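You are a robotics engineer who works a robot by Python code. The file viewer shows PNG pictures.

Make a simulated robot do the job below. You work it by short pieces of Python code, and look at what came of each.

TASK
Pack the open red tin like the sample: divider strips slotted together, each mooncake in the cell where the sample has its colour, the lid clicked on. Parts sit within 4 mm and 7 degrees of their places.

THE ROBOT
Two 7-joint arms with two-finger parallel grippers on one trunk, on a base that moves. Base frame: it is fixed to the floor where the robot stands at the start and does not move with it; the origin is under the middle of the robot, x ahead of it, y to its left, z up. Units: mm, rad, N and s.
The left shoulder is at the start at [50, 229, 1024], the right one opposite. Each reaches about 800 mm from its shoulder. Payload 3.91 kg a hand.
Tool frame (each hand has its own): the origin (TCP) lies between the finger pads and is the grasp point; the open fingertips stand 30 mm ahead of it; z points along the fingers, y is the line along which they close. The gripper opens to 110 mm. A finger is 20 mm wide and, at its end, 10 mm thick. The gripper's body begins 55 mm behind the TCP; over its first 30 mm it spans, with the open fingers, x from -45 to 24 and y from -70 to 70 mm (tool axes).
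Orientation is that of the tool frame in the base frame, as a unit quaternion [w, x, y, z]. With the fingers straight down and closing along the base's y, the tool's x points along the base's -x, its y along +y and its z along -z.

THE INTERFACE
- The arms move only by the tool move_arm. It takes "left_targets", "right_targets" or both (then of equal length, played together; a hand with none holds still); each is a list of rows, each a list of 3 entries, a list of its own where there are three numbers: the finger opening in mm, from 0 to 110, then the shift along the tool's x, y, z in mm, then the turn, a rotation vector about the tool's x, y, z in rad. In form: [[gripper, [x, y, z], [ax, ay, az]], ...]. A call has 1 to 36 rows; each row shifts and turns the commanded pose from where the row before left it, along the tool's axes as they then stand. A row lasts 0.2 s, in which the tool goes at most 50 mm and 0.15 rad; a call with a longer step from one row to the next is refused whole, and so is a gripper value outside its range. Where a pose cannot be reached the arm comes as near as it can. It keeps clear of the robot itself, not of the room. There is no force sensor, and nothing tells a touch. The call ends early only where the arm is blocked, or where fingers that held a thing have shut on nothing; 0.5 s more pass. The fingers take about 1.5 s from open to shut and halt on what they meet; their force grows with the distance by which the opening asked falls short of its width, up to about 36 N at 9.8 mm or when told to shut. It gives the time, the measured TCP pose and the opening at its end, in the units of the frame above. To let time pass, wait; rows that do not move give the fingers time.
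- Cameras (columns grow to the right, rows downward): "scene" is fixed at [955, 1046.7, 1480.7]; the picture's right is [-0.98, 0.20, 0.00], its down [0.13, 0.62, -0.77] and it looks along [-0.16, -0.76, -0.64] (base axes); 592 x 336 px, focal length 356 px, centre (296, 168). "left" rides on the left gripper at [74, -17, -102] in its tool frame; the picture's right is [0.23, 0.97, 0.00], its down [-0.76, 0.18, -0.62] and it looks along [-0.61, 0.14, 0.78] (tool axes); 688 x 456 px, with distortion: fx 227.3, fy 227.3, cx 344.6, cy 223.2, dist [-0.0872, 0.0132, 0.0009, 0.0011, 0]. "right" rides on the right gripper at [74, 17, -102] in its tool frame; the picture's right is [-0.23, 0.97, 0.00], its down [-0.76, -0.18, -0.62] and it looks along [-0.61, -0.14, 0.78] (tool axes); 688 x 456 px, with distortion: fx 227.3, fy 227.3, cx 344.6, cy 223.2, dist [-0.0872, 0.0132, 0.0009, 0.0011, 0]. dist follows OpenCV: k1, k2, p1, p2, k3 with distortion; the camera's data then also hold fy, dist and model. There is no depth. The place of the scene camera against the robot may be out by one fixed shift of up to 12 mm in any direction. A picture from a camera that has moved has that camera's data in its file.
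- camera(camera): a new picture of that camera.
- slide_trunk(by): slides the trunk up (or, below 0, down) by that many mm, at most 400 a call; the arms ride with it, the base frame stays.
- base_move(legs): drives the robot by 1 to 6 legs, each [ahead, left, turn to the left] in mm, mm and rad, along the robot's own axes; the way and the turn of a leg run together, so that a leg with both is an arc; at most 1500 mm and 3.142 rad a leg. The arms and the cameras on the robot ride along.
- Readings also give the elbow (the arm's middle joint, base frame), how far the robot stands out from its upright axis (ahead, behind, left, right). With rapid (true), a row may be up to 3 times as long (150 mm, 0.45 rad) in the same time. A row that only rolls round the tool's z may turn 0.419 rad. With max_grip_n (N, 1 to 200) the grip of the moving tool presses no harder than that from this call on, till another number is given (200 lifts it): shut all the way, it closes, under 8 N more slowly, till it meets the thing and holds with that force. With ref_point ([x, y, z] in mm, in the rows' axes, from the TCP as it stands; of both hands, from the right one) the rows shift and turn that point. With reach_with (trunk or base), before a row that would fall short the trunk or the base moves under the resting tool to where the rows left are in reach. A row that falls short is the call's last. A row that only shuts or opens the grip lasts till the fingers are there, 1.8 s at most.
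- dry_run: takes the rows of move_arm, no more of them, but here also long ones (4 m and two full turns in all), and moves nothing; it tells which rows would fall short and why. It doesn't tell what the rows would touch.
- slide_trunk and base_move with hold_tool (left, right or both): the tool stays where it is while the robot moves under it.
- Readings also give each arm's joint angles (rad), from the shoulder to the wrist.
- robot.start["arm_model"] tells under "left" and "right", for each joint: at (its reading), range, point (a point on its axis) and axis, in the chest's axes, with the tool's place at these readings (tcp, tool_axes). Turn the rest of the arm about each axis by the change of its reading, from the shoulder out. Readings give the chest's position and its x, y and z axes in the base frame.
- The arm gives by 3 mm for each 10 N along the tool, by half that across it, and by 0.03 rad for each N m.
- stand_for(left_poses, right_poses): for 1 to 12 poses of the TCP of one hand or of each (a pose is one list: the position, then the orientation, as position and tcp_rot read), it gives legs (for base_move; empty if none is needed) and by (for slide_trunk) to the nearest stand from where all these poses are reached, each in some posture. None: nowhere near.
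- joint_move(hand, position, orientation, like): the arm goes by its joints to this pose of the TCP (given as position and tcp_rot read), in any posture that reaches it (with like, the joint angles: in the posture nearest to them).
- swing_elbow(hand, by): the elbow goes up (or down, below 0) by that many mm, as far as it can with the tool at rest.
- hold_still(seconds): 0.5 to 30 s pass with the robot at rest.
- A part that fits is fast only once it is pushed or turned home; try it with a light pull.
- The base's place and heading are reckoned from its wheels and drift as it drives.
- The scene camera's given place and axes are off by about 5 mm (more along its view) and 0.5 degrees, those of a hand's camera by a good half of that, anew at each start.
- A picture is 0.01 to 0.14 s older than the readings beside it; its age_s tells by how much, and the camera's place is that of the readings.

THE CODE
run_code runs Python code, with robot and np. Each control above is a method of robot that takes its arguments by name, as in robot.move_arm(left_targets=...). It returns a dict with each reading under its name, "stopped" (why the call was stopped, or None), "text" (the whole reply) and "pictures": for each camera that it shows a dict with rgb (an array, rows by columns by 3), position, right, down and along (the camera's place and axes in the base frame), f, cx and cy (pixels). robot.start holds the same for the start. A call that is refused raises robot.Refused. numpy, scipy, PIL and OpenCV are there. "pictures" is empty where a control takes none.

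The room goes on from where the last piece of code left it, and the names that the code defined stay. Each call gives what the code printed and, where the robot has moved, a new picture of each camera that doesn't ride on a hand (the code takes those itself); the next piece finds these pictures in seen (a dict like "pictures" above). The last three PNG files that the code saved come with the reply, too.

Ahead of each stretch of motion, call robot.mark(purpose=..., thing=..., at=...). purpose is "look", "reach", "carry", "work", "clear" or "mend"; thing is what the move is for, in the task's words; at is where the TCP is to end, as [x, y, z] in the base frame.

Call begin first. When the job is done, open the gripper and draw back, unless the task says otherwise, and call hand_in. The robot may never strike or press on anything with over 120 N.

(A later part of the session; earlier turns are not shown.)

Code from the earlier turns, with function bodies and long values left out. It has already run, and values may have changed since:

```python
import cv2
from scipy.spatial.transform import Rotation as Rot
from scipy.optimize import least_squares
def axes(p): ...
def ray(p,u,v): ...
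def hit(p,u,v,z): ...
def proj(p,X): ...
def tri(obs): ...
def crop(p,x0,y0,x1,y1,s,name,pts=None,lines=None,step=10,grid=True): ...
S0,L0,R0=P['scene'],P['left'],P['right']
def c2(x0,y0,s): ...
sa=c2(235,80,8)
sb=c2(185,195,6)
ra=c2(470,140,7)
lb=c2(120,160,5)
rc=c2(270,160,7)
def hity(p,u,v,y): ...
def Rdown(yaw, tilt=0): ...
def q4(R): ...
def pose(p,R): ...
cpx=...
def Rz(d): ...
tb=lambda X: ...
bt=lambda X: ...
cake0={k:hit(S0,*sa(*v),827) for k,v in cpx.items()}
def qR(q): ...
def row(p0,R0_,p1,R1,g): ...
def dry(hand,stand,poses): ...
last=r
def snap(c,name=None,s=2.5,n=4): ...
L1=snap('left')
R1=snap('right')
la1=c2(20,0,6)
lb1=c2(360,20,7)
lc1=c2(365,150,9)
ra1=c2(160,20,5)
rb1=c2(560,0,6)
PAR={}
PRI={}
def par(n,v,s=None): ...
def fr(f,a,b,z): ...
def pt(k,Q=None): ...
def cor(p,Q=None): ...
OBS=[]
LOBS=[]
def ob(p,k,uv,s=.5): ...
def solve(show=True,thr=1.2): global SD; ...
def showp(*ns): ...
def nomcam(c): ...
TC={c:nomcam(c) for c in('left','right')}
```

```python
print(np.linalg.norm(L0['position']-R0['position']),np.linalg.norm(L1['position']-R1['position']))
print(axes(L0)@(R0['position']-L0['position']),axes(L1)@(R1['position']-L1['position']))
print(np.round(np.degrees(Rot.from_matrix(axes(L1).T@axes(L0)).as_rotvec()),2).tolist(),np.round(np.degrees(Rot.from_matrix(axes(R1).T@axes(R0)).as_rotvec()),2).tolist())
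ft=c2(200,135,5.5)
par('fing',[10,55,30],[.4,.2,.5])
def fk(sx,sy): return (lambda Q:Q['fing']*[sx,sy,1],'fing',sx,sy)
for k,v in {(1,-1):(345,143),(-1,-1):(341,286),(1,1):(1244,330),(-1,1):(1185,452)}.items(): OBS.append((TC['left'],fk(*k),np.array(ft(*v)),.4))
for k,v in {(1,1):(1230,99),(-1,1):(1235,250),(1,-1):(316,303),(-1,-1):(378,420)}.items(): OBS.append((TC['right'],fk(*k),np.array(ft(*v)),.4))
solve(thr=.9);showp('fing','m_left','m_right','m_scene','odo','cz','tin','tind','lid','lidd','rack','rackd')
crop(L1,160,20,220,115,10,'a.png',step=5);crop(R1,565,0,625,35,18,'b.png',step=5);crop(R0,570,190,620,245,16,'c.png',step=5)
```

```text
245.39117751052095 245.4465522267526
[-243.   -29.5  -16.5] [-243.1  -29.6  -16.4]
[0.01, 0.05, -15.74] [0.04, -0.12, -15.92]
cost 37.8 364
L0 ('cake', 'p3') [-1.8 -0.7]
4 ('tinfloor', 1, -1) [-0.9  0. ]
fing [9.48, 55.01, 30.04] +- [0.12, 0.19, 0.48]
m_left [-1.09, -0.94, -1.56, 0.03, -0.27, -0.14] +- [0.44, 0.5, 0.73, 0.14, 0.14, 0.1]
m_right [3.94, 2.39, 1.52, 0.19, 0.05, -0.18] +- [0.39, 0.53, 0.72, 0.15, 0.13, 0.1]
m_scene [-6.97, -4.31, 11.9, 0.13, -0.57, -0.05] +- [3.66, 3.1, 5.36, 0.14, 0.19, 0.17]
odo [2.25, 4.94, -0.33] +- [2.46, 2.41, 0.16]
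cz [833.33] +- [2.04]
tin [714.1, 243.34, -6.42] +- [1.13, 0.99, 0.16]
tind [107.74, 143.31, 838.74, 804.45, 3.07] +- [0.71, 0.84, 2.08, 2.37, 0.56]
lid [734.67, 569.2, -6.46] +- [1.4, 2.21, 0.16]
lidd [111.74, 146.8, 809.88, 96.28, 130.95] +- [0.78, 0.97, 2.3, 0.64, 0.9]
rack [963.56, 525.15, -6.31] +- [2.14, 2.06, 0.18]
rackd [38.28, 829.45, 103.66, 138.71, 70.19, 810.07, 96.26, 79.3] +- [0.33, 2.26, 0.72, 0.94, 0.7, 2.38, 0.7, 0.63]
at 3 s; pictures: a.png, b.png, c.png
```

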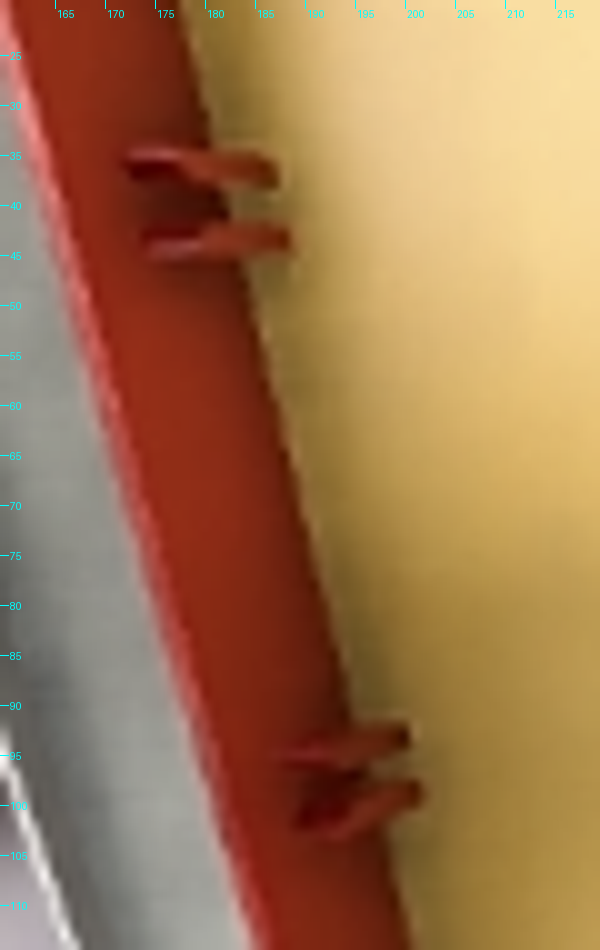

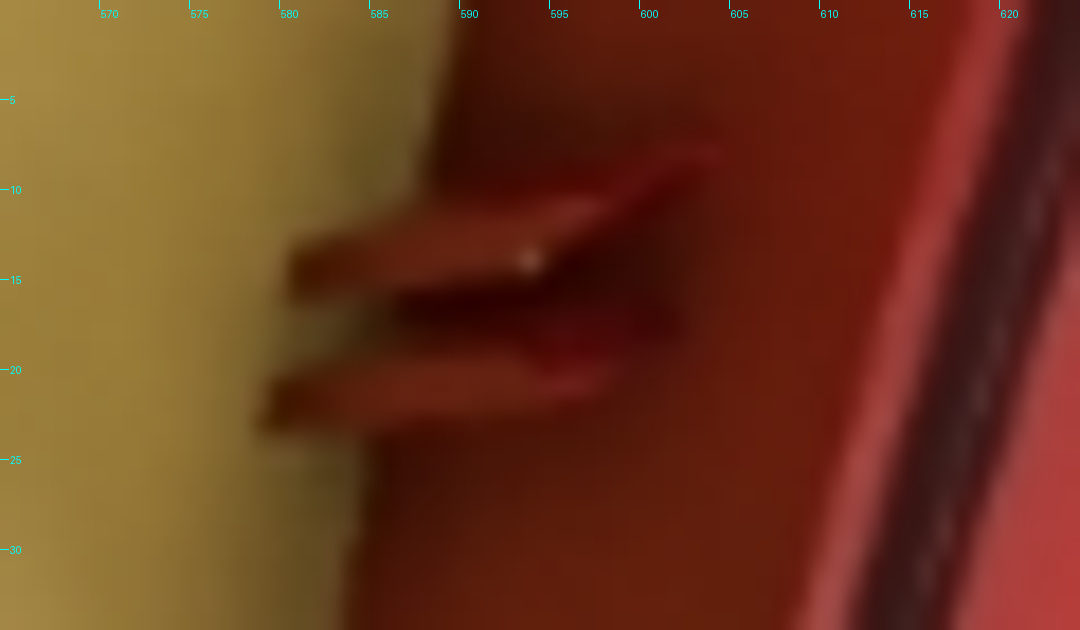

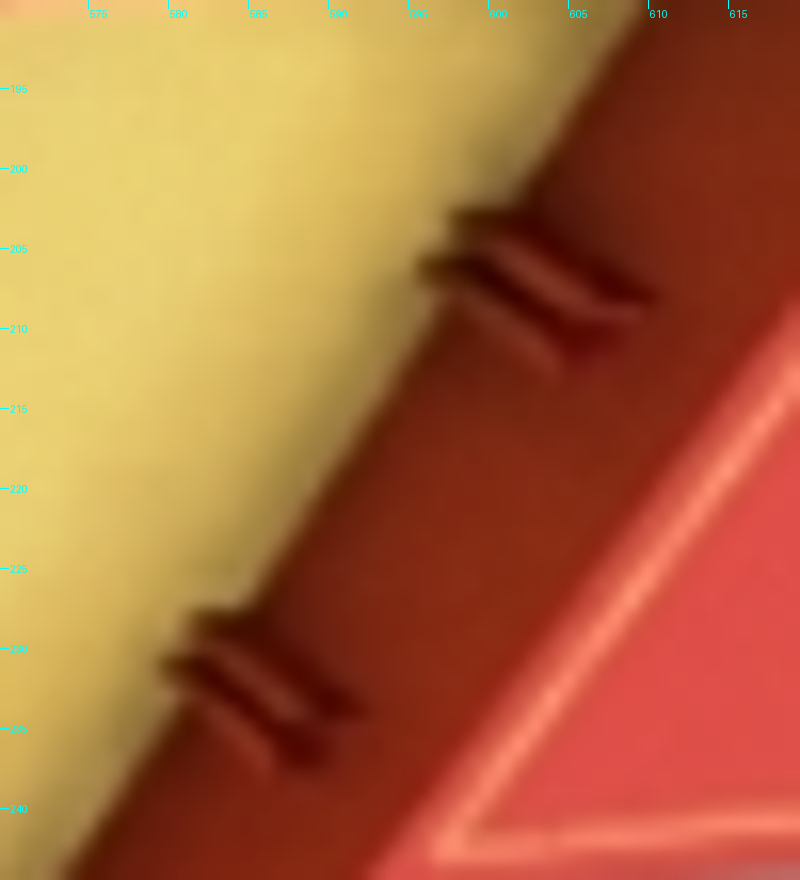

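```python
for n in list(PRI):
    if n.startswith('n'): PRI[n]=(np.zeros(6),np.array([.15]*3+[.03]*3));PAR[n]*=0
def ob(p,k,uv,s=.5):
    OBS.append((p,k,np.array(uv,float),s))
solve(thr=1);showp('m_left','m_right','cz','tin','tind','rack','rackd')
def tcp_of(p):
    c=p['cam'];M=axes(p).T@axes(TC[c]);return np.array(p['position'])-M@TC[c]['position'],Rot.from_matrix(M)
def tcp(h):
    p=robot.camera(camera=h)['pictures'][h];p['cam']=h;return tcp_of(p)
def yt(R):
    M=R.as_matrix();y=np.degrees(np.arctan2(-M[0,1],M[1,1]));e=np.degrees((Rdown(y).inv()*R).as_rotvec());return np.round([y,e[0],e[1]],2).tolist()
GR={'left':110.,'right':110.}
def path(p0,R0_,wps,R1,g0,g1,v=200,w=.6,rad=25,rspan=(0,1),gspan=(0,1),n=None):
    P_=[np.array(p0,float)]+[np.array(a,float) for a in wps];D=[P_[0]]
    for i in range(1,len(P_)-1):
        a,b,c=P_[i-1:i+2];la,lc=np.linalg.norm(a-b),np.linalg.norm(c-b)
        A=b+(a-b)/la*min(rad,la*(.9 if i==1 else .5));C=b+(c-b)/lc*min(rad,lc*(.9 if i==len(P_)-2 else .5))
        D+=[(1-t)**2*A+2*t*(1-t)*b+t*t*C for t in np.linspace(0,1,12)]
    D=np.array(D+[P_[-1]]);s=np.r_[0,np.cumsum(np.linalg.norm(np.diff(D,axis=0),axis=1)+1e-9)];L=s[-1]
    rv=(R0_.inv()*R1).as_rotvec()
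    if n is None: n=int(np.ceil(max(L/v,np.linalg.norm(rv)/w/(rspan[1]-rspan[0]))/.2))+(2 if L>40 else 1)
    sp=np.minimum(np.minimum(np.arange(n)+.6,n-.4-np.arange(n))/2.2,1);u=np.cumsum(sp)/sp.sum()
    out=[]
    for t in u:
        k=lambda sp:np.clip((t-sp[0])/(sp[1]-sp[0]),0,1)
        out.append((np.array([np.interp(t*L,s,D[:,j]) for j in range(3)]),R0_*Rot.from_rotvec(rv*k(rspan)),g0+(g1-g0)*k(gspan)))
    # opening changes in steps of 3 mm or more
    gl=g0;o2=[]
    for p,R,g in out:
        if abs(g-g1)<3.2 and abs(g-g0)>1e-6: gl=g1
        elif abs(g-gl)>=3.2: gl=g
        o2.append((p,R,gl))
    return o2
def torows(p,R,seq):
    rows=[]
    for p1,R1,g in seq: rows.append(row(p,R,p1,R1,g));p,R=p1,R1
    return rows
CMD={}
def go(h,wps,R1=None,g=None,dryonly=False,start=None,extra={},quiet=False,**kw):
    global last
    p,R=start or tcp(h)
    if R1 is None: R1=R
    if g is None: g=GR[h]
    rows=torows(p,R,path(p,R,wps,R1,GR[h],g,**kw))
    d=robot.dry_run(**{h+'_targets':rows})['text']
    if dryonly or 'every row' not in d: print('DRY',len(rows),d); assert dryonly; return
    last=robot.move_arm(**{h+'_targets':rows},**extra);GR[h]=g;CMD[h]=(np.array(wps[-1],float),R1)
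    p2,R2=tcp(h)
    if not quiet or last['stopped']: print(h,len(rows),'rows t',last['time'],'stop',last['stopped'],'tcp',p2,'err',p2-wps[-1],yt(R2),'w',last[h+'_width'],'elb',last[h+'_elbow'],'q',last[h+'_joint angles'])
def grip(h,g,**extra):
    global last
    last=robot.move_arm(**{h+'_targets':[[float(g),[0,0,0],[0,0,0]]]},**extra);GR[h]=g
    p2,R2=tcp(h);print('grip',last[h+'_width'],last['stopped'],p2,yt(R2))
def mark(pu,th,at): robot.mark(purpose=pu,thing=th,at=[round(float(a),1) for a in at])
for h in('left','right'): p,R=tcp(h);print(p,yt(R))
tg=pt(('slot',3,0));tg[2]=895;yaw=PAR['rack'][2]+90
mark('reach','gold divider strip',tg)
go('left',[tg+[-15,-15,50],tg],Rdown(yaw),24,rad=60)
L2=snap('left','a.png');print(list(last['pictures']))
```

```text
cost 42.2 364
L0 ('cake', 'p3') [-1.7 -0.8]
L0 ('tintop', -1, 1) [1.2 0.1]
m_left [-0.97, -0.79, -1.6, -0.04, -0.21, -0.27] +- [0.31, 0.45, 0.71, 0.1, 0.09, 0.08]
m_right [4.02, 2.01, 1.47, 0.34, 0.08, -0.22] +- [0.29, 0.44, 0.7, 0.11, 0.09, 0.08]
cz [834.49] +- [1.35]
tin [714.32, 243.0, -6.48] +- [0.67, 0.54, 0.13]
tind [107.33, 142.98, 839.78, 805.48, 2.99] +- [0.52, 0.55, 1.41, 1.68, 0.57]
rack [963.43, 523.89, -6.39] +- [1.43, 1.23, 0.15]
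rackd [38.17, 830.58, 103.37, 138.31, 69.97, 811.16, 96.0, 79.14] +- [0.28, 1.59, 0.56, 0.72, 0.64, 1.72, 0.56, 0.53]
[ 772.9  319.4 1069.7] [-15.73, 0.05, 0.01]
[ 719.1   45.2 1064.4] [-15.91, 0.01, -0.08]
left 17 rows t 7.2 stop None tcp [1001.7  519.8  896. ] err [ 0.1 -0.1  1. ] [83.71, -0.21, -0.03] w 23.8 elb [724.4, 631.9, 1069.1] q [1.841, 0.923, -1.834, 1.129, -1.403, 1.602, -1.218]
[]
at 7 s; pictures: scene, a.png
```

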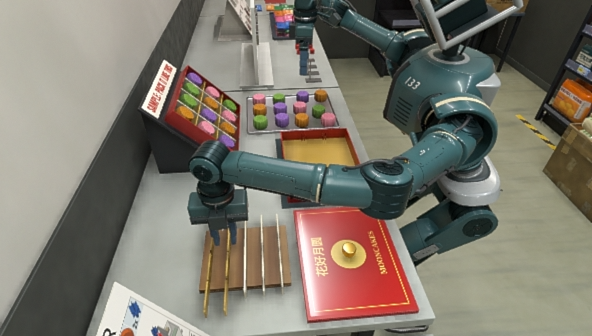

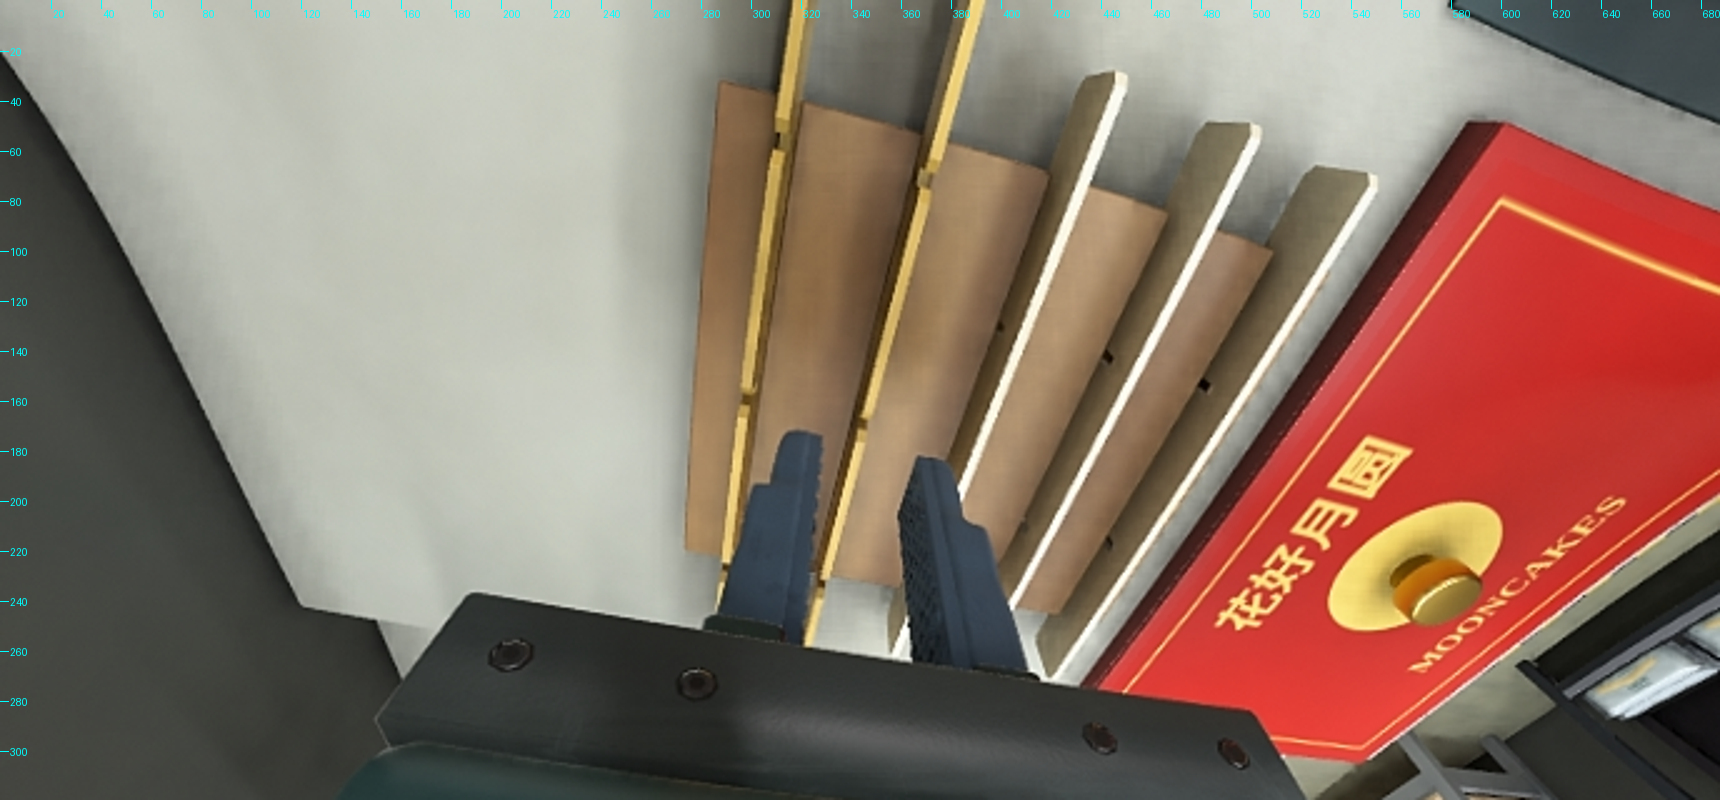

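```python
keys=[('slot',i,j) for i in(3,4) for j in(-1,0,1)]+[('send',i,j) for i in range(5) for j in(-1,1)]+[('rack',i,j) for i in(-1,1) for j in(-1,1)]+[(t,i,j) for t in('lidline','lidtop') for i in(-1,1) for j in(-1,1)]
pts=[pt(k) for k in keys]
crop(cor(L2),265,20,445,275,6,'a.png',pts=pts);crop(cor(L2),420,15,620,170,7,'b.png',pts=pts);crop(cor(L2),420,190,620,315,7,'c.png',pts=pts)
```

```text
at 7 s; pictures: a.png, b.png, c.png
```

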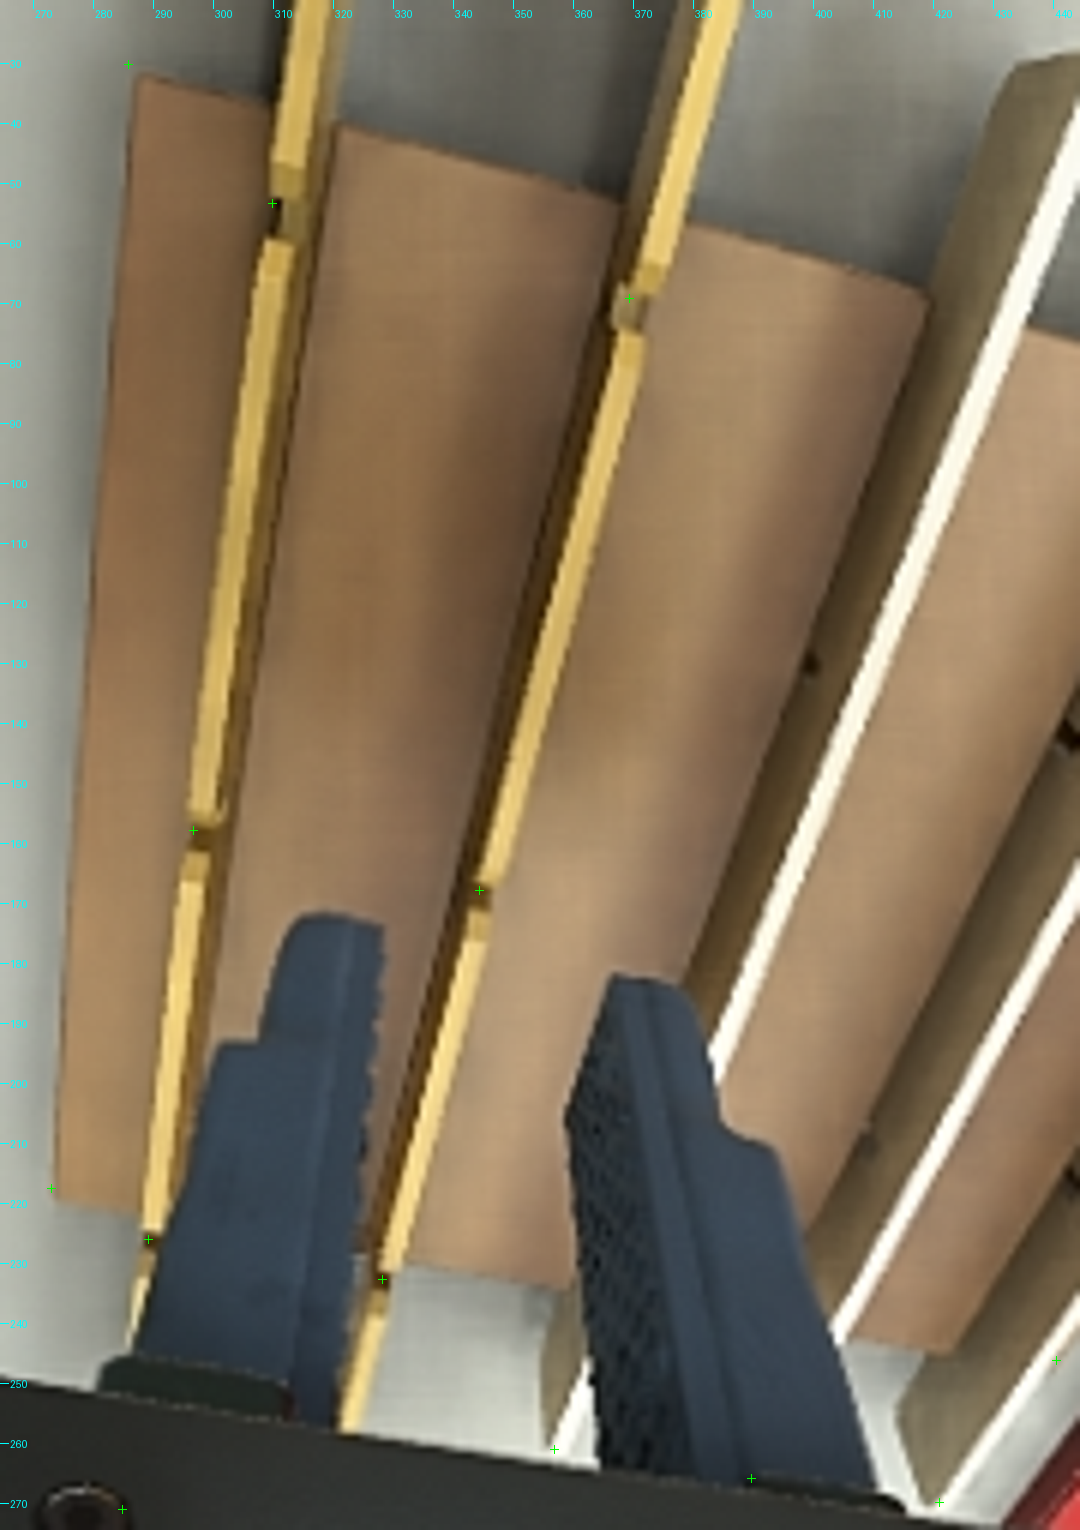

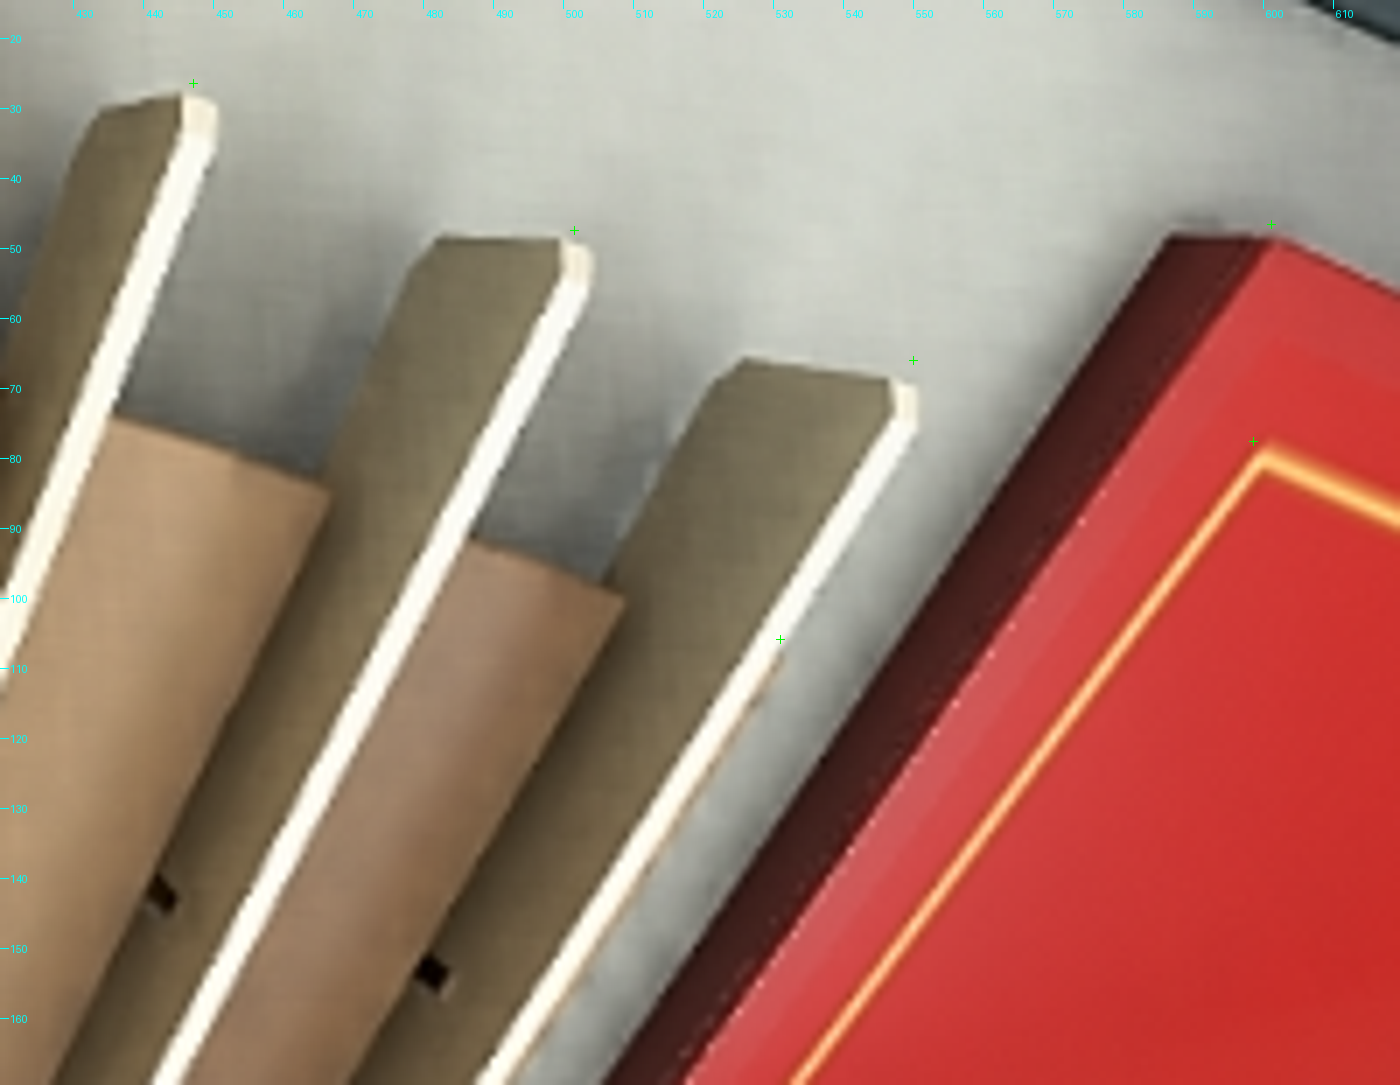

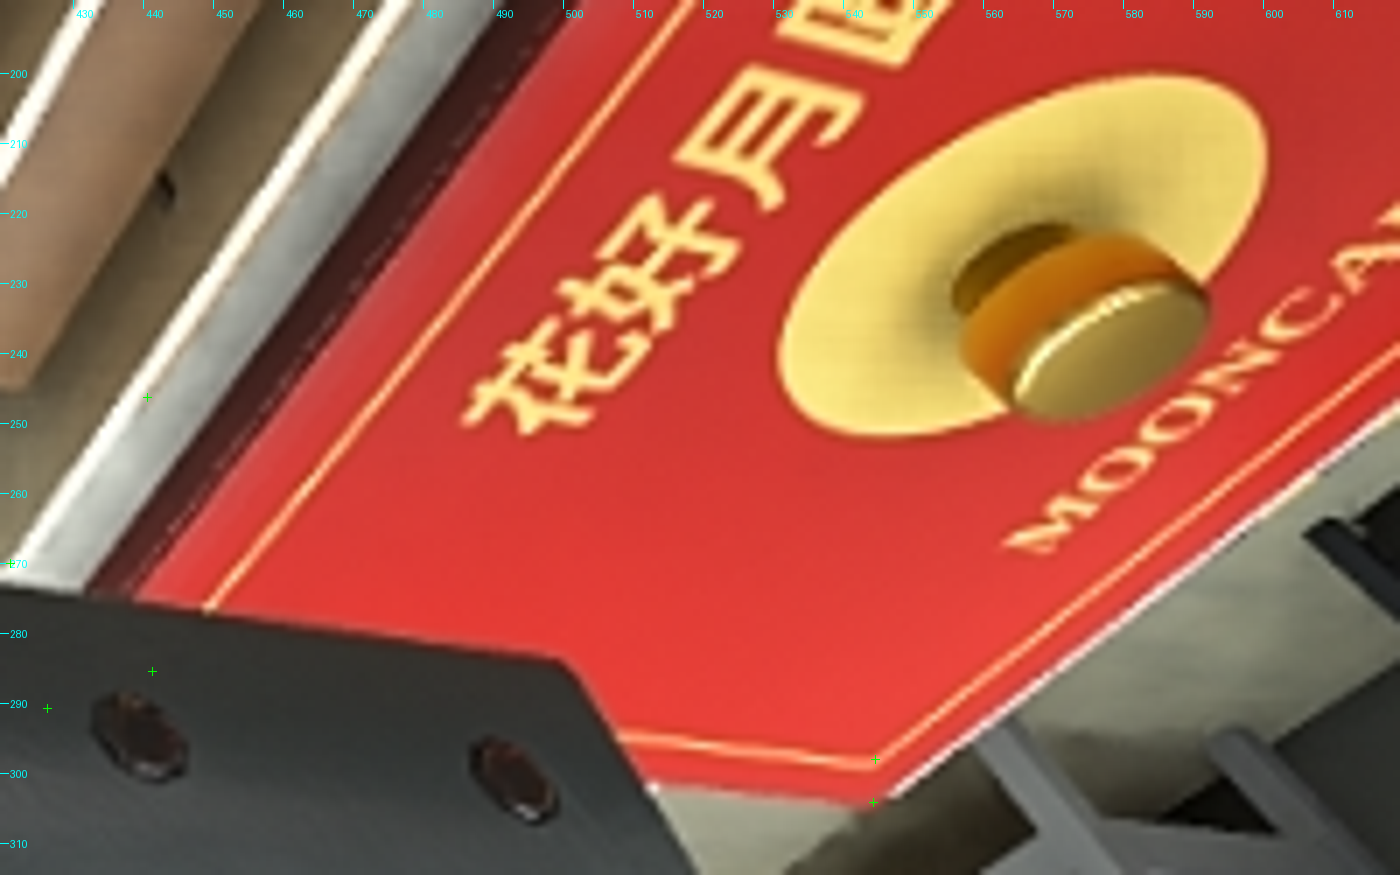

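```python
def ob(p,k,uv,s=.5):
    OBS.append((p,k,np.array(uv,float),s))
A_=c2(265,20,6);B_=c2(420,15,7);C_=c2(420,190,7)
OBS[:]=[o if not(o[1][0] in('slot','send')) else (o[0],o[1],o[2],o[3]*1.6) for o in OBS]
for k,v in {(4,-1):(282,217),(3,-1):(640,312),(4,0):(199,847),(3,0):(483,907),(3,1):(384,1291)}.items(): ob(L2,('slot',*k),A_(*v),.4)
ob(L2,('rack',1,-1),A_(139,73));ob(L2,('rack',1,1),A_(54,1198))
for k,v in {(2,-1):(208,99),(1,-1):(590,243),(0,-1):(925,385)}.items(): ob(L2,('send',*k),B_(*v),.8)
ob(L2,('lidline',1,-1),B_(1267,459),.3);ob(L2,('lidtop',1,-1),B_(1277,235));ob(L2,('lidline',-1,1),C_(868,766),.4)
solve(thr=1.3);showp('m_left','m_right','cz','tin','tind','rack','rackd','so3','so4','lid','lidd')
def hitplane(p,uv,o,n):
    r=ray(p,*uv);c=np.array(p['position']);return c+r*((o-c)@n)/(r@n)
def loc(f,X): return Rz(-f[2]).apply(np.array(X)-[f[0],f[1],0])
e1=Rz(PAR['rack'][2]).apply([1,0,0])
for v in[(745,357),(712,385),(888,377),(893,422),(440,975)]: print(loc(PAR['rack'],hitplane(cor(L2),B_(*v),pt(('slot',0,0))+1.5*e1,e1)))
for v in[(272,160),(307,163),(258,271),(290,274)]: print(loc(PAR['rack'],hit(cor(L2),*A_(*v),PAR['rackd'][1])))
# finger profile
for v in[(385,926),(293,925),(258,1040),(218,1044),(135,1355),(612,973),(682,990),(722,1128),(777,1148)]: print(hitplane(cor(TC['left']),A_(*v),np.array([10,0,0]),np.array([1,0,0])))
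```

```text
cost 46.6 390
L0 ('cake', 'p3') [-1.7 -0.9]
m_left [-1.34, -0.88, -2.47, 0.0, -0.35, -0.24] +- [0.26, 0.41, 0.66, 0.08, 0.07, 0.07]
m_right [3.62, 2.09, 1.0, 0.34, -0.08, -0.2] +- [0.24, 0.43, 0.71, 0.1, 0.07, 0.07]
cz [834.93] +- [1.01]
tin [713.92, 243.61, -6.41] +- [0.54, 0.48, 0.12]
tind [107.27, 142.84, 841.01, 806.81, 3.04] +- [0.41, 0.41, 0.95, 1.23, 0.56]
rack [962.52, 524.6, -6.47] +- [0.28, 0.4, 0.11]
rackd [38.21, 832.3, 103.5, 138.47, 70.41, 812.65, 95.94, 79.38] +- [0.22, 0.85, 0.48, 0.69, 0.3, 0.91, 0.29, 0.31]
so3 [0.14, 0.69] +- [0.29, 0.41]
so4 [-0.13, 0.65] +- [0.4, 0.42]
lid [734.26, 568.67, -6.57] +- [0.48, 0.36, 0.11]
lidd [111.73, 146.66, 812.66, 95.53, 130.97] +- [0.39, 0.36, 0.8, 0.28, 0.32]
[ -75.  -103.8  807.9]
[ -75.  -100.8  805.1]
[ -75.  -103.6  829.4]
[ -75.  -100.   833.4]
[-75.  -35.1 815.9]
[ 78.1 -74.5 832.3]
[ 74.6 -75.  832.3]
[ 78.  -64.5 832.3]
[ 74.7 -64.9 832.3]
[ 10.  -12.9  29.5]
[ 10.  -22.4  25.6]
[ 10.  -23.2   2.3]
[ 10.  -26.5   0.4]
[ 10.  -26.4 -38.9]
[10.  12.3 29.5]
[10.  20.3 29. ]
[10.  20.8  2.5]
[10.  26.   0.9]
at 7 s; pictures: none, as the robot has not moved
```

```python
tg=pt(('slot',3,0));tg[2]=846.5;yaw=PAR['rack'][2]+90
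mark('reach','gold divider strip',tg)
go('left',[tg],Rdown(yaw),v=100)
grip('left',0)
L3=snap('left')
crop(cor(L3),280,0,460,275,5,'a.png',pts=[pt(k) for k in keys])
```

```text
left 5 rows t 8.5 stop None tcp [1000.1  520.4  845.1] err [-0.6 -0.5 -1.4] [83.33, 0.17, -0.04] w 23.8 elb [723.6, 639.6, 1057.2] q [1.749, 0.946, -1.841, 1.168, -1.428, 1.494, -1.213]
grip 2.3 None [1000.1  520.5  845.2] [83.33, 0.18, -0.04]
at 9 s; pictures: scene, a.png
```

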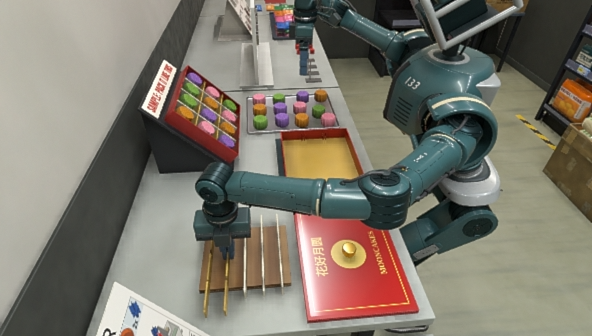

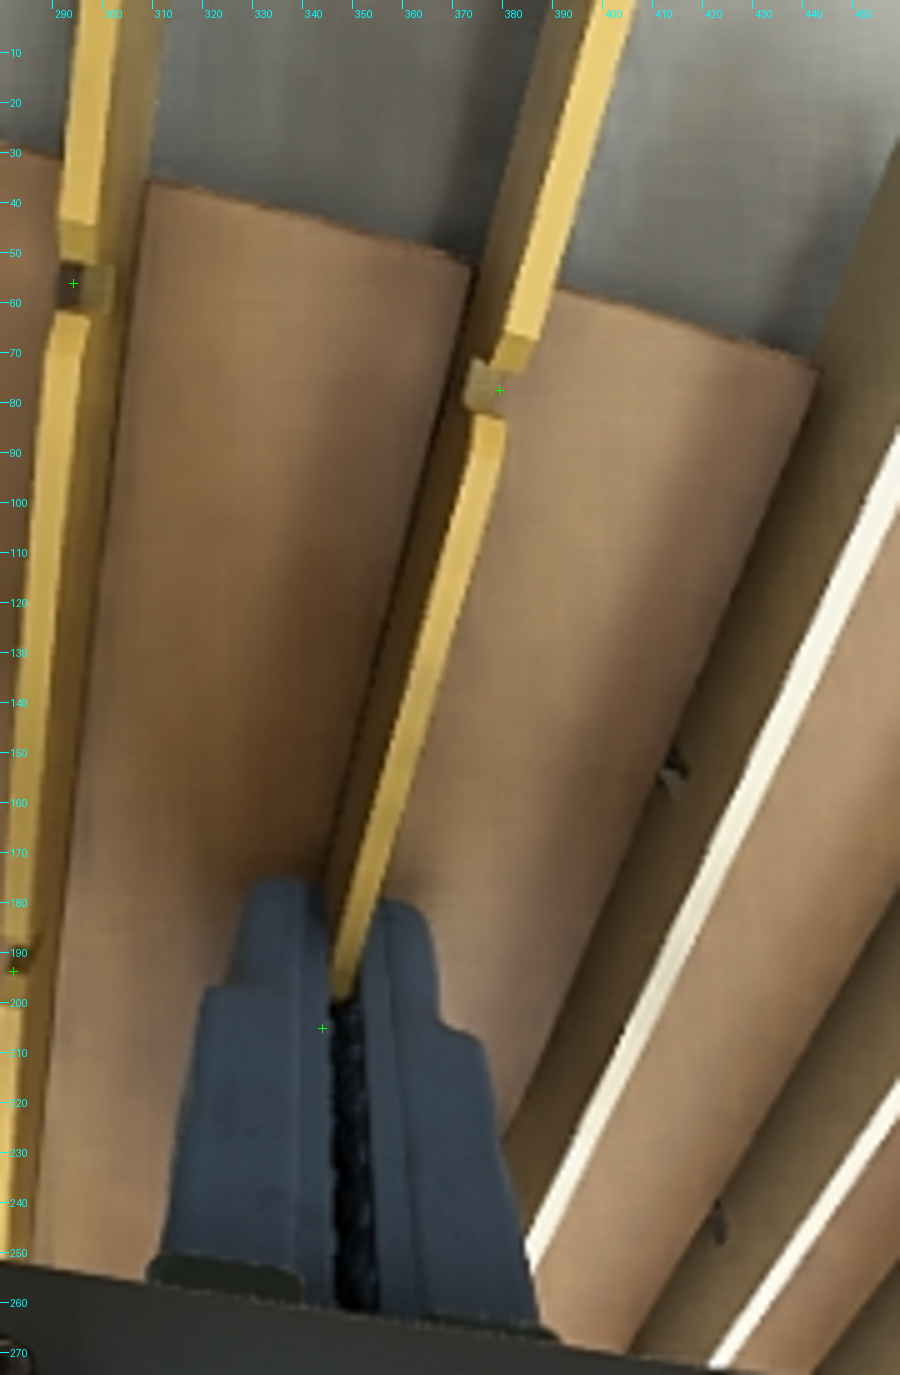

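```python
A_=c2(280,0,5)
ob(L3,('slot',4,-1),A_(71,287),.4)
pg,Rg=tcp_of(L3); inhand=Rg.inv().apply(pt(('slot',3,0))-pg); print(inhand)
Rt=Rdown(PAR['tin'][2]+90)
tg=fr(PAR['tin'],-35.2,0,0)-Rt.apply([inhand[0],0,0]);tg[2]=888
mark('carry','gold divider strip',[tg[0],tg[1],847])
go('left',[[pg[0],pg[1],912],[tg[0],tg[1],912],tg],Rt,v=180,rad=30,rspan=(.2,.9))
L4=snap('left','a.png');R4=snap('right','b.png')
```

```text
[-0.5 -0.5 12.9]
left 16 rows t 12.9 stop None tcp [679.6 246.6 888.2] err [ 0.7 -0.4  0.2] [83.79, -0.06, 0.17] w 2.3 elb [756.7, 529.1, 1122.5] q [1.955, 0.553, -1.749, 2.232, -1.292, 1.395, 0.22]
at 13 s; pictures: scene, a.png, b.png
```

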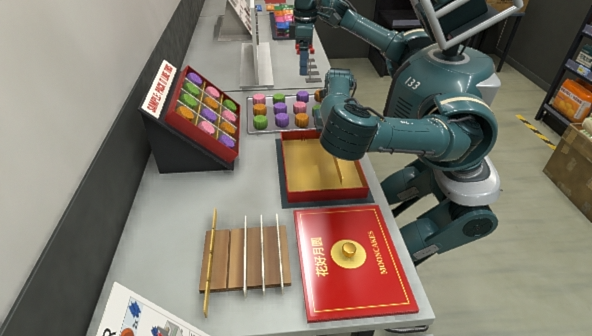

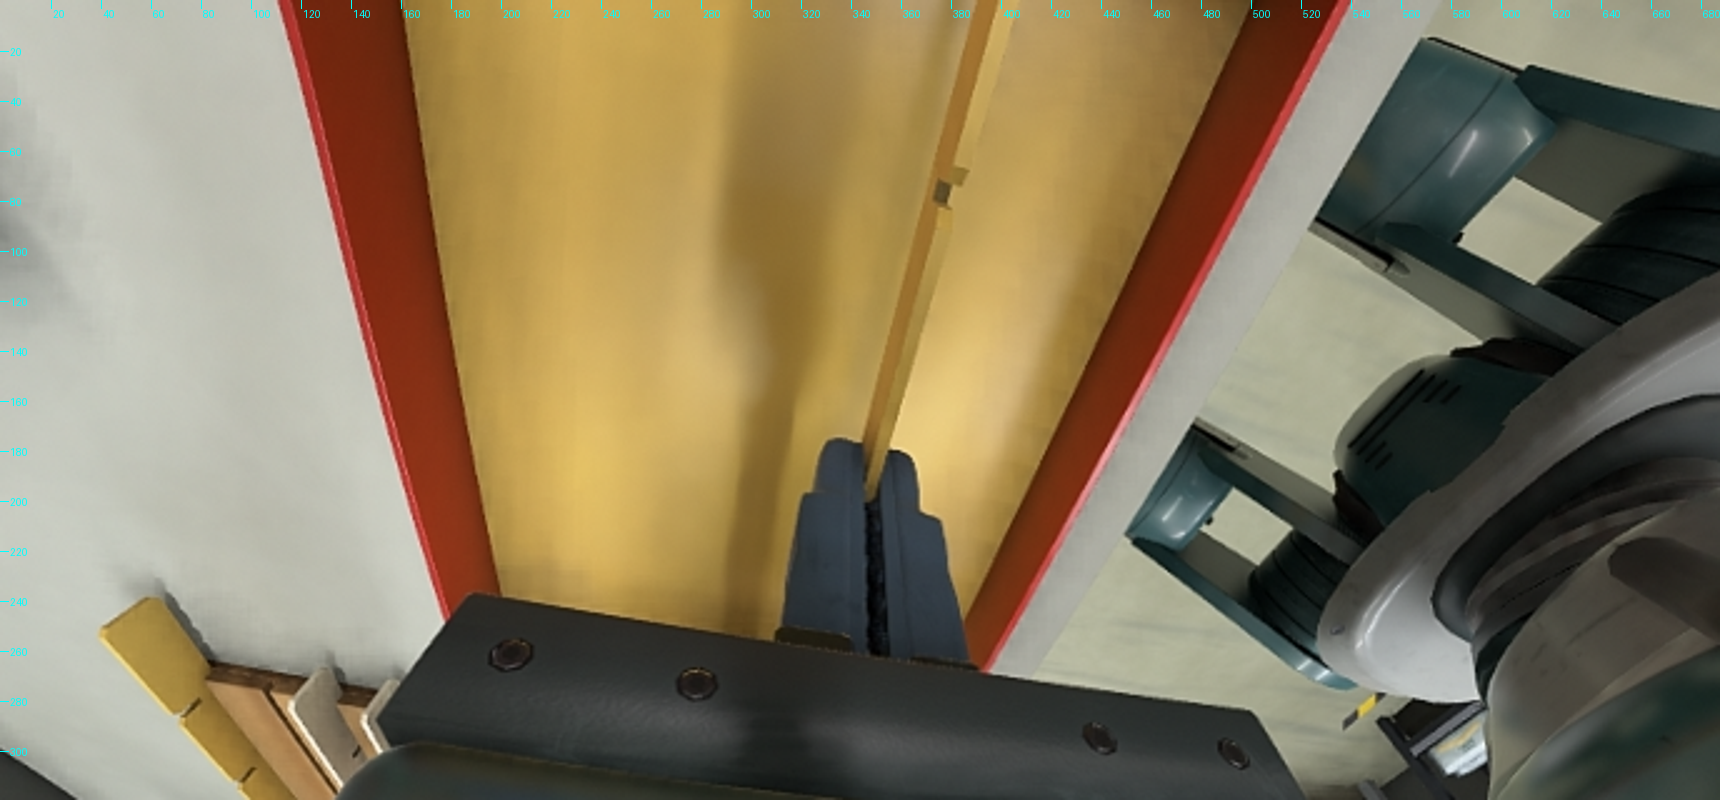

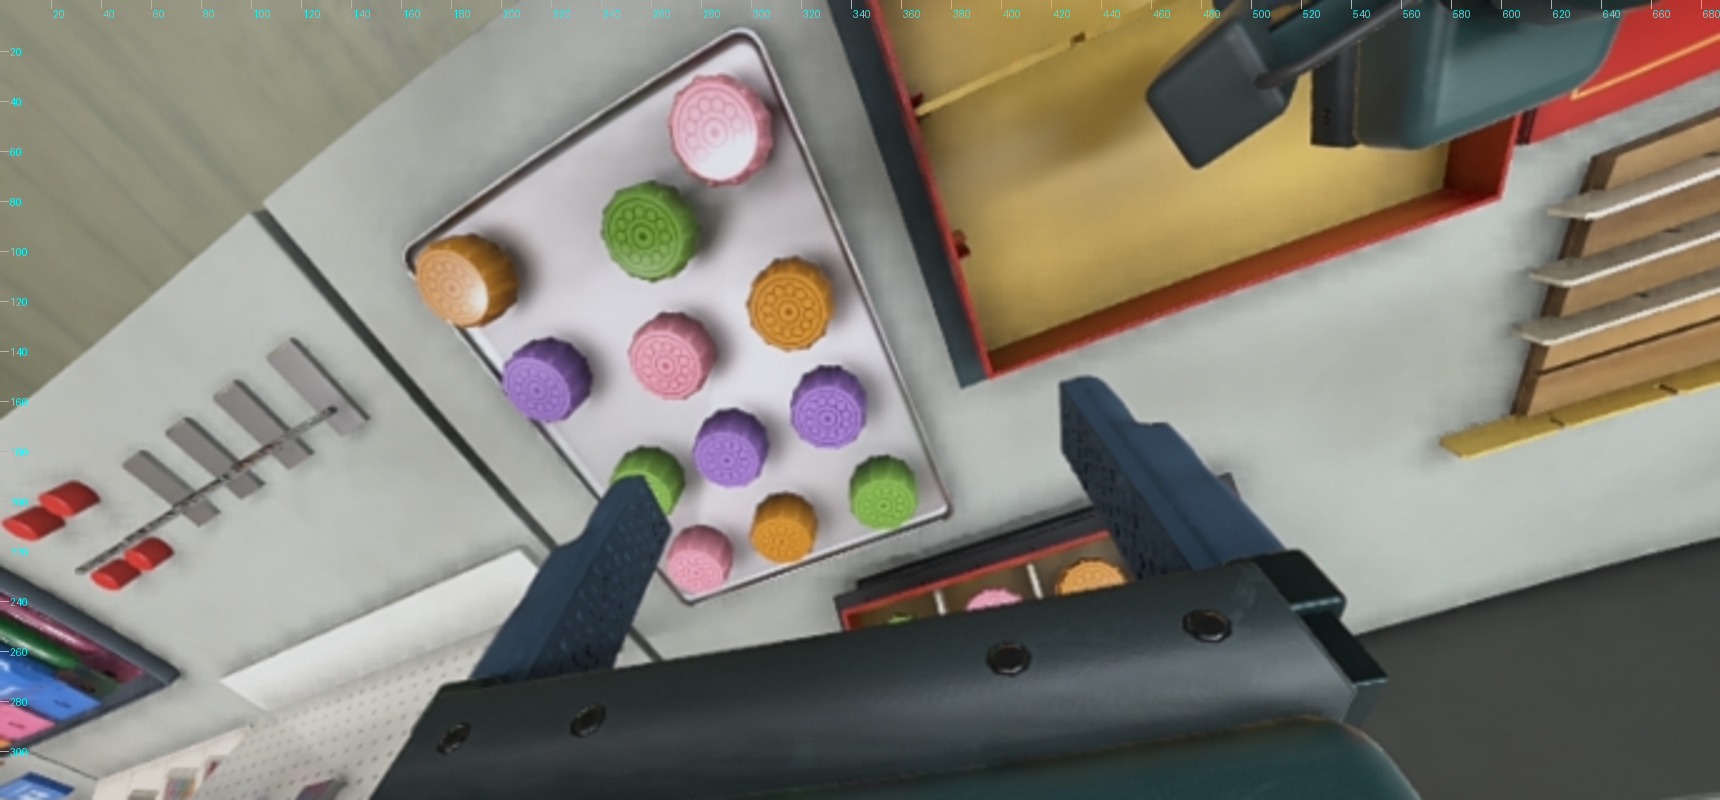

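```python
from scipy.ndimage import map_coordinates,gaussian_filter1d
def edges(p,A,B,t0=.05,t1=.95,n=14,r=3,ch=(0,1,0),mask=None,ming=6,pol=0):
    c=cor(p);im=p['rgb'].astype(float)@np.array(ch,float);out=[];ds=[]
    for t in np.linspace(t0,t1,n):
        u,u2=proj(c,[A+(B-A)*t,A+(B-A)*(t+.002)]);d=(u2-u)/np.linalg.norm(u2-u);nn=np.array([-d[1],d[0]])
        cc=c['A']@(A+(B-A)*t-c['position'])
        if cc[2]<=0 or np.hypot(cc[0],cc[1])/cc[2]>2.1: continue
        if not(4<u[0]<im.shape[1]-5 and 4<u[1]<im.shape[0]-5): continue
        if p['cam']=='left' and u[1]>232+(u[0]-186)*.15 and 140<u[0]<540: continue
        if p['cam']=='right' and u[1]>220+(502-u[0])*.15 and 140<u[0]<560: continue
        if mask is not None and not mask(u): continue
        s=np.arange(-r-2,r+2.01,.1)
        pr=np.mean([map_coordinates(im,[u[1]+s*nn[1]+k*d[1],u[0]+s*nn[0]+k*d[0]],order=1,mode='nearest') for k in np.arange(-2.5,2.6,.5)],0)
        g=gaussian_filter1d(pr,5,order=1)*10;g=np.abs(g) if pol==0 else g*pol;g[np.abs(s)>r]=0;i=g.argmax()
        if g[i]<ming or abs(s[i])>r-.15: continue
        out.append(u+s[i]*nn);ds.append(s[i])
    return np.array(out),np.array(ds)
def lob(p,ka,kb,s=.4,**kw):
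    uv,ds=edges(p,pt(ka),pt(kb),**kw)
    print(p['id'],ka,kb,ds)
    if len(uv): LOBS.append((p,ka,kb,np.array([axes(p)@ray(p,*u) for u in uv]),s))
lob(L4,('tintop',1,-1),('tintop',1,1));lob(L4,('tintop',-1,-1),('tintop',-1,1));lob(L4,('tinfloor',1,-1),('tinfloor',1,1));lob(L4,('tinfloor',-1,-1),('tinfloor',-1,1))
lob(L1,('tintop',1,-1),('tintop',1,1),n=8);lob(L1,('tintop',-1,-1),('tintop',1,-1),n=8);lob(L1,('tinfloor',1,-1),('tinfloor',1,1),n=8);lob(L1,('tinfloor',-1,-1),('tinfloor',1,-1),n=8);lob(L1,('tintop',-1,1),('tintop',1,1),n=8,ch=(1,0,0),r=2);lob(L1,('tinfloor',-1,1),('tinfloor',1,1),n=8,r=2)
lob(R1,('tintop',1,-1),('tintop',1,1),n=8);lob(R1,('tinfloor',1,-1),('tinfloor',1,1),n=8);lob(R1,('tintop',-1,-1),('tintop',1,-1),n=8,ch=(1,0,0),r=2);lob(R1,('tinfloor',-1,1),('tinfloor',1,1),t0=.74,n=4)
solve(thr=1.3);showp('m_left','m_right','cz','tin','tind','rack','rackd')
def tinlines():
    L=[]
    for t in('tintop','tinfloor'):
        c=[pt((t,*k)) for k in[(1,1),(1,-1),(-1,-1),(-1,1)]];L+=[(c[i],c[(i+1)%4]) for i in range(4)]
    return L
p,R=tcp('left')
inhand=Rg.inv().apply(pt(('slot',3,0))-pg); inhand[1]=0;print(inhand)
sp=[p+R.apply(inhand+[x,0,z]) for x in(-138.5,70.4,138.5) for z in(0,27)]
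for s_ in sp: print(loc(PAR['tin'],s_))
crop(cor(R4),345,0,445,110,10,'a.png',pts=sp+[fr(PAR['tin'],a,-135,PAR['tind'][3]+z) for a in(-35.2,35.2) for z in(0,)])
crop(cor(L4),330,0,430,210,5,'b.png',pts=sp)
```

```text
7 ('tintop', 1, -1) ('tintop', 1, 1) [-0.1 -0.2 -0.1 -0.1 -0.1 -0.2 -0.1 -0.1]
7 ('tintop', -1, -1) ('tintop', -1, 1) [-1.6 -1.5 -1.2  2.3  2.3  2.2  2.1 -0.5 -0.5 -0.3]
7 ('tinfloor', 1, -1) ('tinfloor', 1, 1) [-1.2 -1.1 -1.  -1.  -0.9 -0.8 -0.9 -0.8 -0.7 -0.6]
7 ('tinfloor', -1, -1) ('tinfloor', -1, 1) [-0.6 -0.5 -0.4 -0.3 -0.3 -0.2 -0.  -0.1 -0.   0.2 -0.   0.1]
3 ('tintop', 1, -1) ('tintop', 1, 1) [0.3 0.5 0.6 0.1 0.6 0.5 0.3 0.7]
3 ('tintop', -1, -1) ('tintop', 1, -1) [-2.1 -2.   0.3  0.2  0.1  0.1 -0. ]
3 ('tinfloor', 1, -1) ('tinfloor', 1, 1) [-0.2 -0.3 -0.3 -0.1 -0.3 -0.1  0.1 -0.1]
3 ('tinfloor', -1, -1) ('tinfloor', 1, -1) [-0.5 -0.2 -0.4 -0.3 -0.9 -0.3 -0.1]
3 ('tintop', -1, 1) ('tintop', 1, 1) [-0.1  0.   0.1  0.  -0.1 -0.1 -0.2]
3 ('tinfloor', -1, 1) ('tinfloor', 1, 1) [0.1 0.2 0.1 0.2 0.3]
4 ('tintop', 1, -1) ('tintop', 1, 1) [-0.4 -0.  -0.  -0.   0.2  0.1  0.2  0.1]
4 ('tinfloor', 1, -1) ('tinfloor', 1, 1) [-0.2 -0.2 -0.1 -0.1 -0.  -0.   0.1 -0. ]
4 ('tintop', -1, -1) ('tintop', 1, -1) [0.4 0.6 0.4 1.  0.9 0.9]
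4 ('tinfloor', -1, 1) ('tinfloor', 1, 1) [0.6 0.5 0.5 0.4]
cost 101.2 500
L0 ('cake', 'p3') [-1.7 -0.8]
m_left [-1.2, -0.97, -2.99, 0.04, -0.3, -0.2] +- [0.25, 0.39, 0.63, 0.06, 0.06, 0.07]
m_right [3.89, 2.03, 0.37, 0.4, 0.0, -0.19] +- [0.23, 0.41, 0.7, 0.1, 0.06, 0.07]
cz [835.79] +- [0.98]
tin [713.82, 243.3, -6.49] +- [0.14, 0.3, 0.08]
tind [107.58, 143.11, 841.06, 806.58, 3.31] +- [0.27, 0.2, 0.84, 1.01, 0.32]
rack [962.6, 524.42, -6.45] +- [0.28, 0.4, 0.11]
rackd [38.27, 832.37, 103.56, 138.52, 70.49, 812.71, 96.02, 79.49] +- [0.21, 0.85, 0.47, 0.69, 0.27, 0.91, 0.26, 0.3]
[-0.4  0.  12.8]
[-35.1 138.2 875. ]
[-35.1 138.2 848. ]
[-34.1 -70.7 875.6]
[-34.1 -70.7 848.6]
[ -33.7 -138.8  875.8]
[ -33.8 -138.8  848.8]
at 13 s; pictures: a.png, b.png
```

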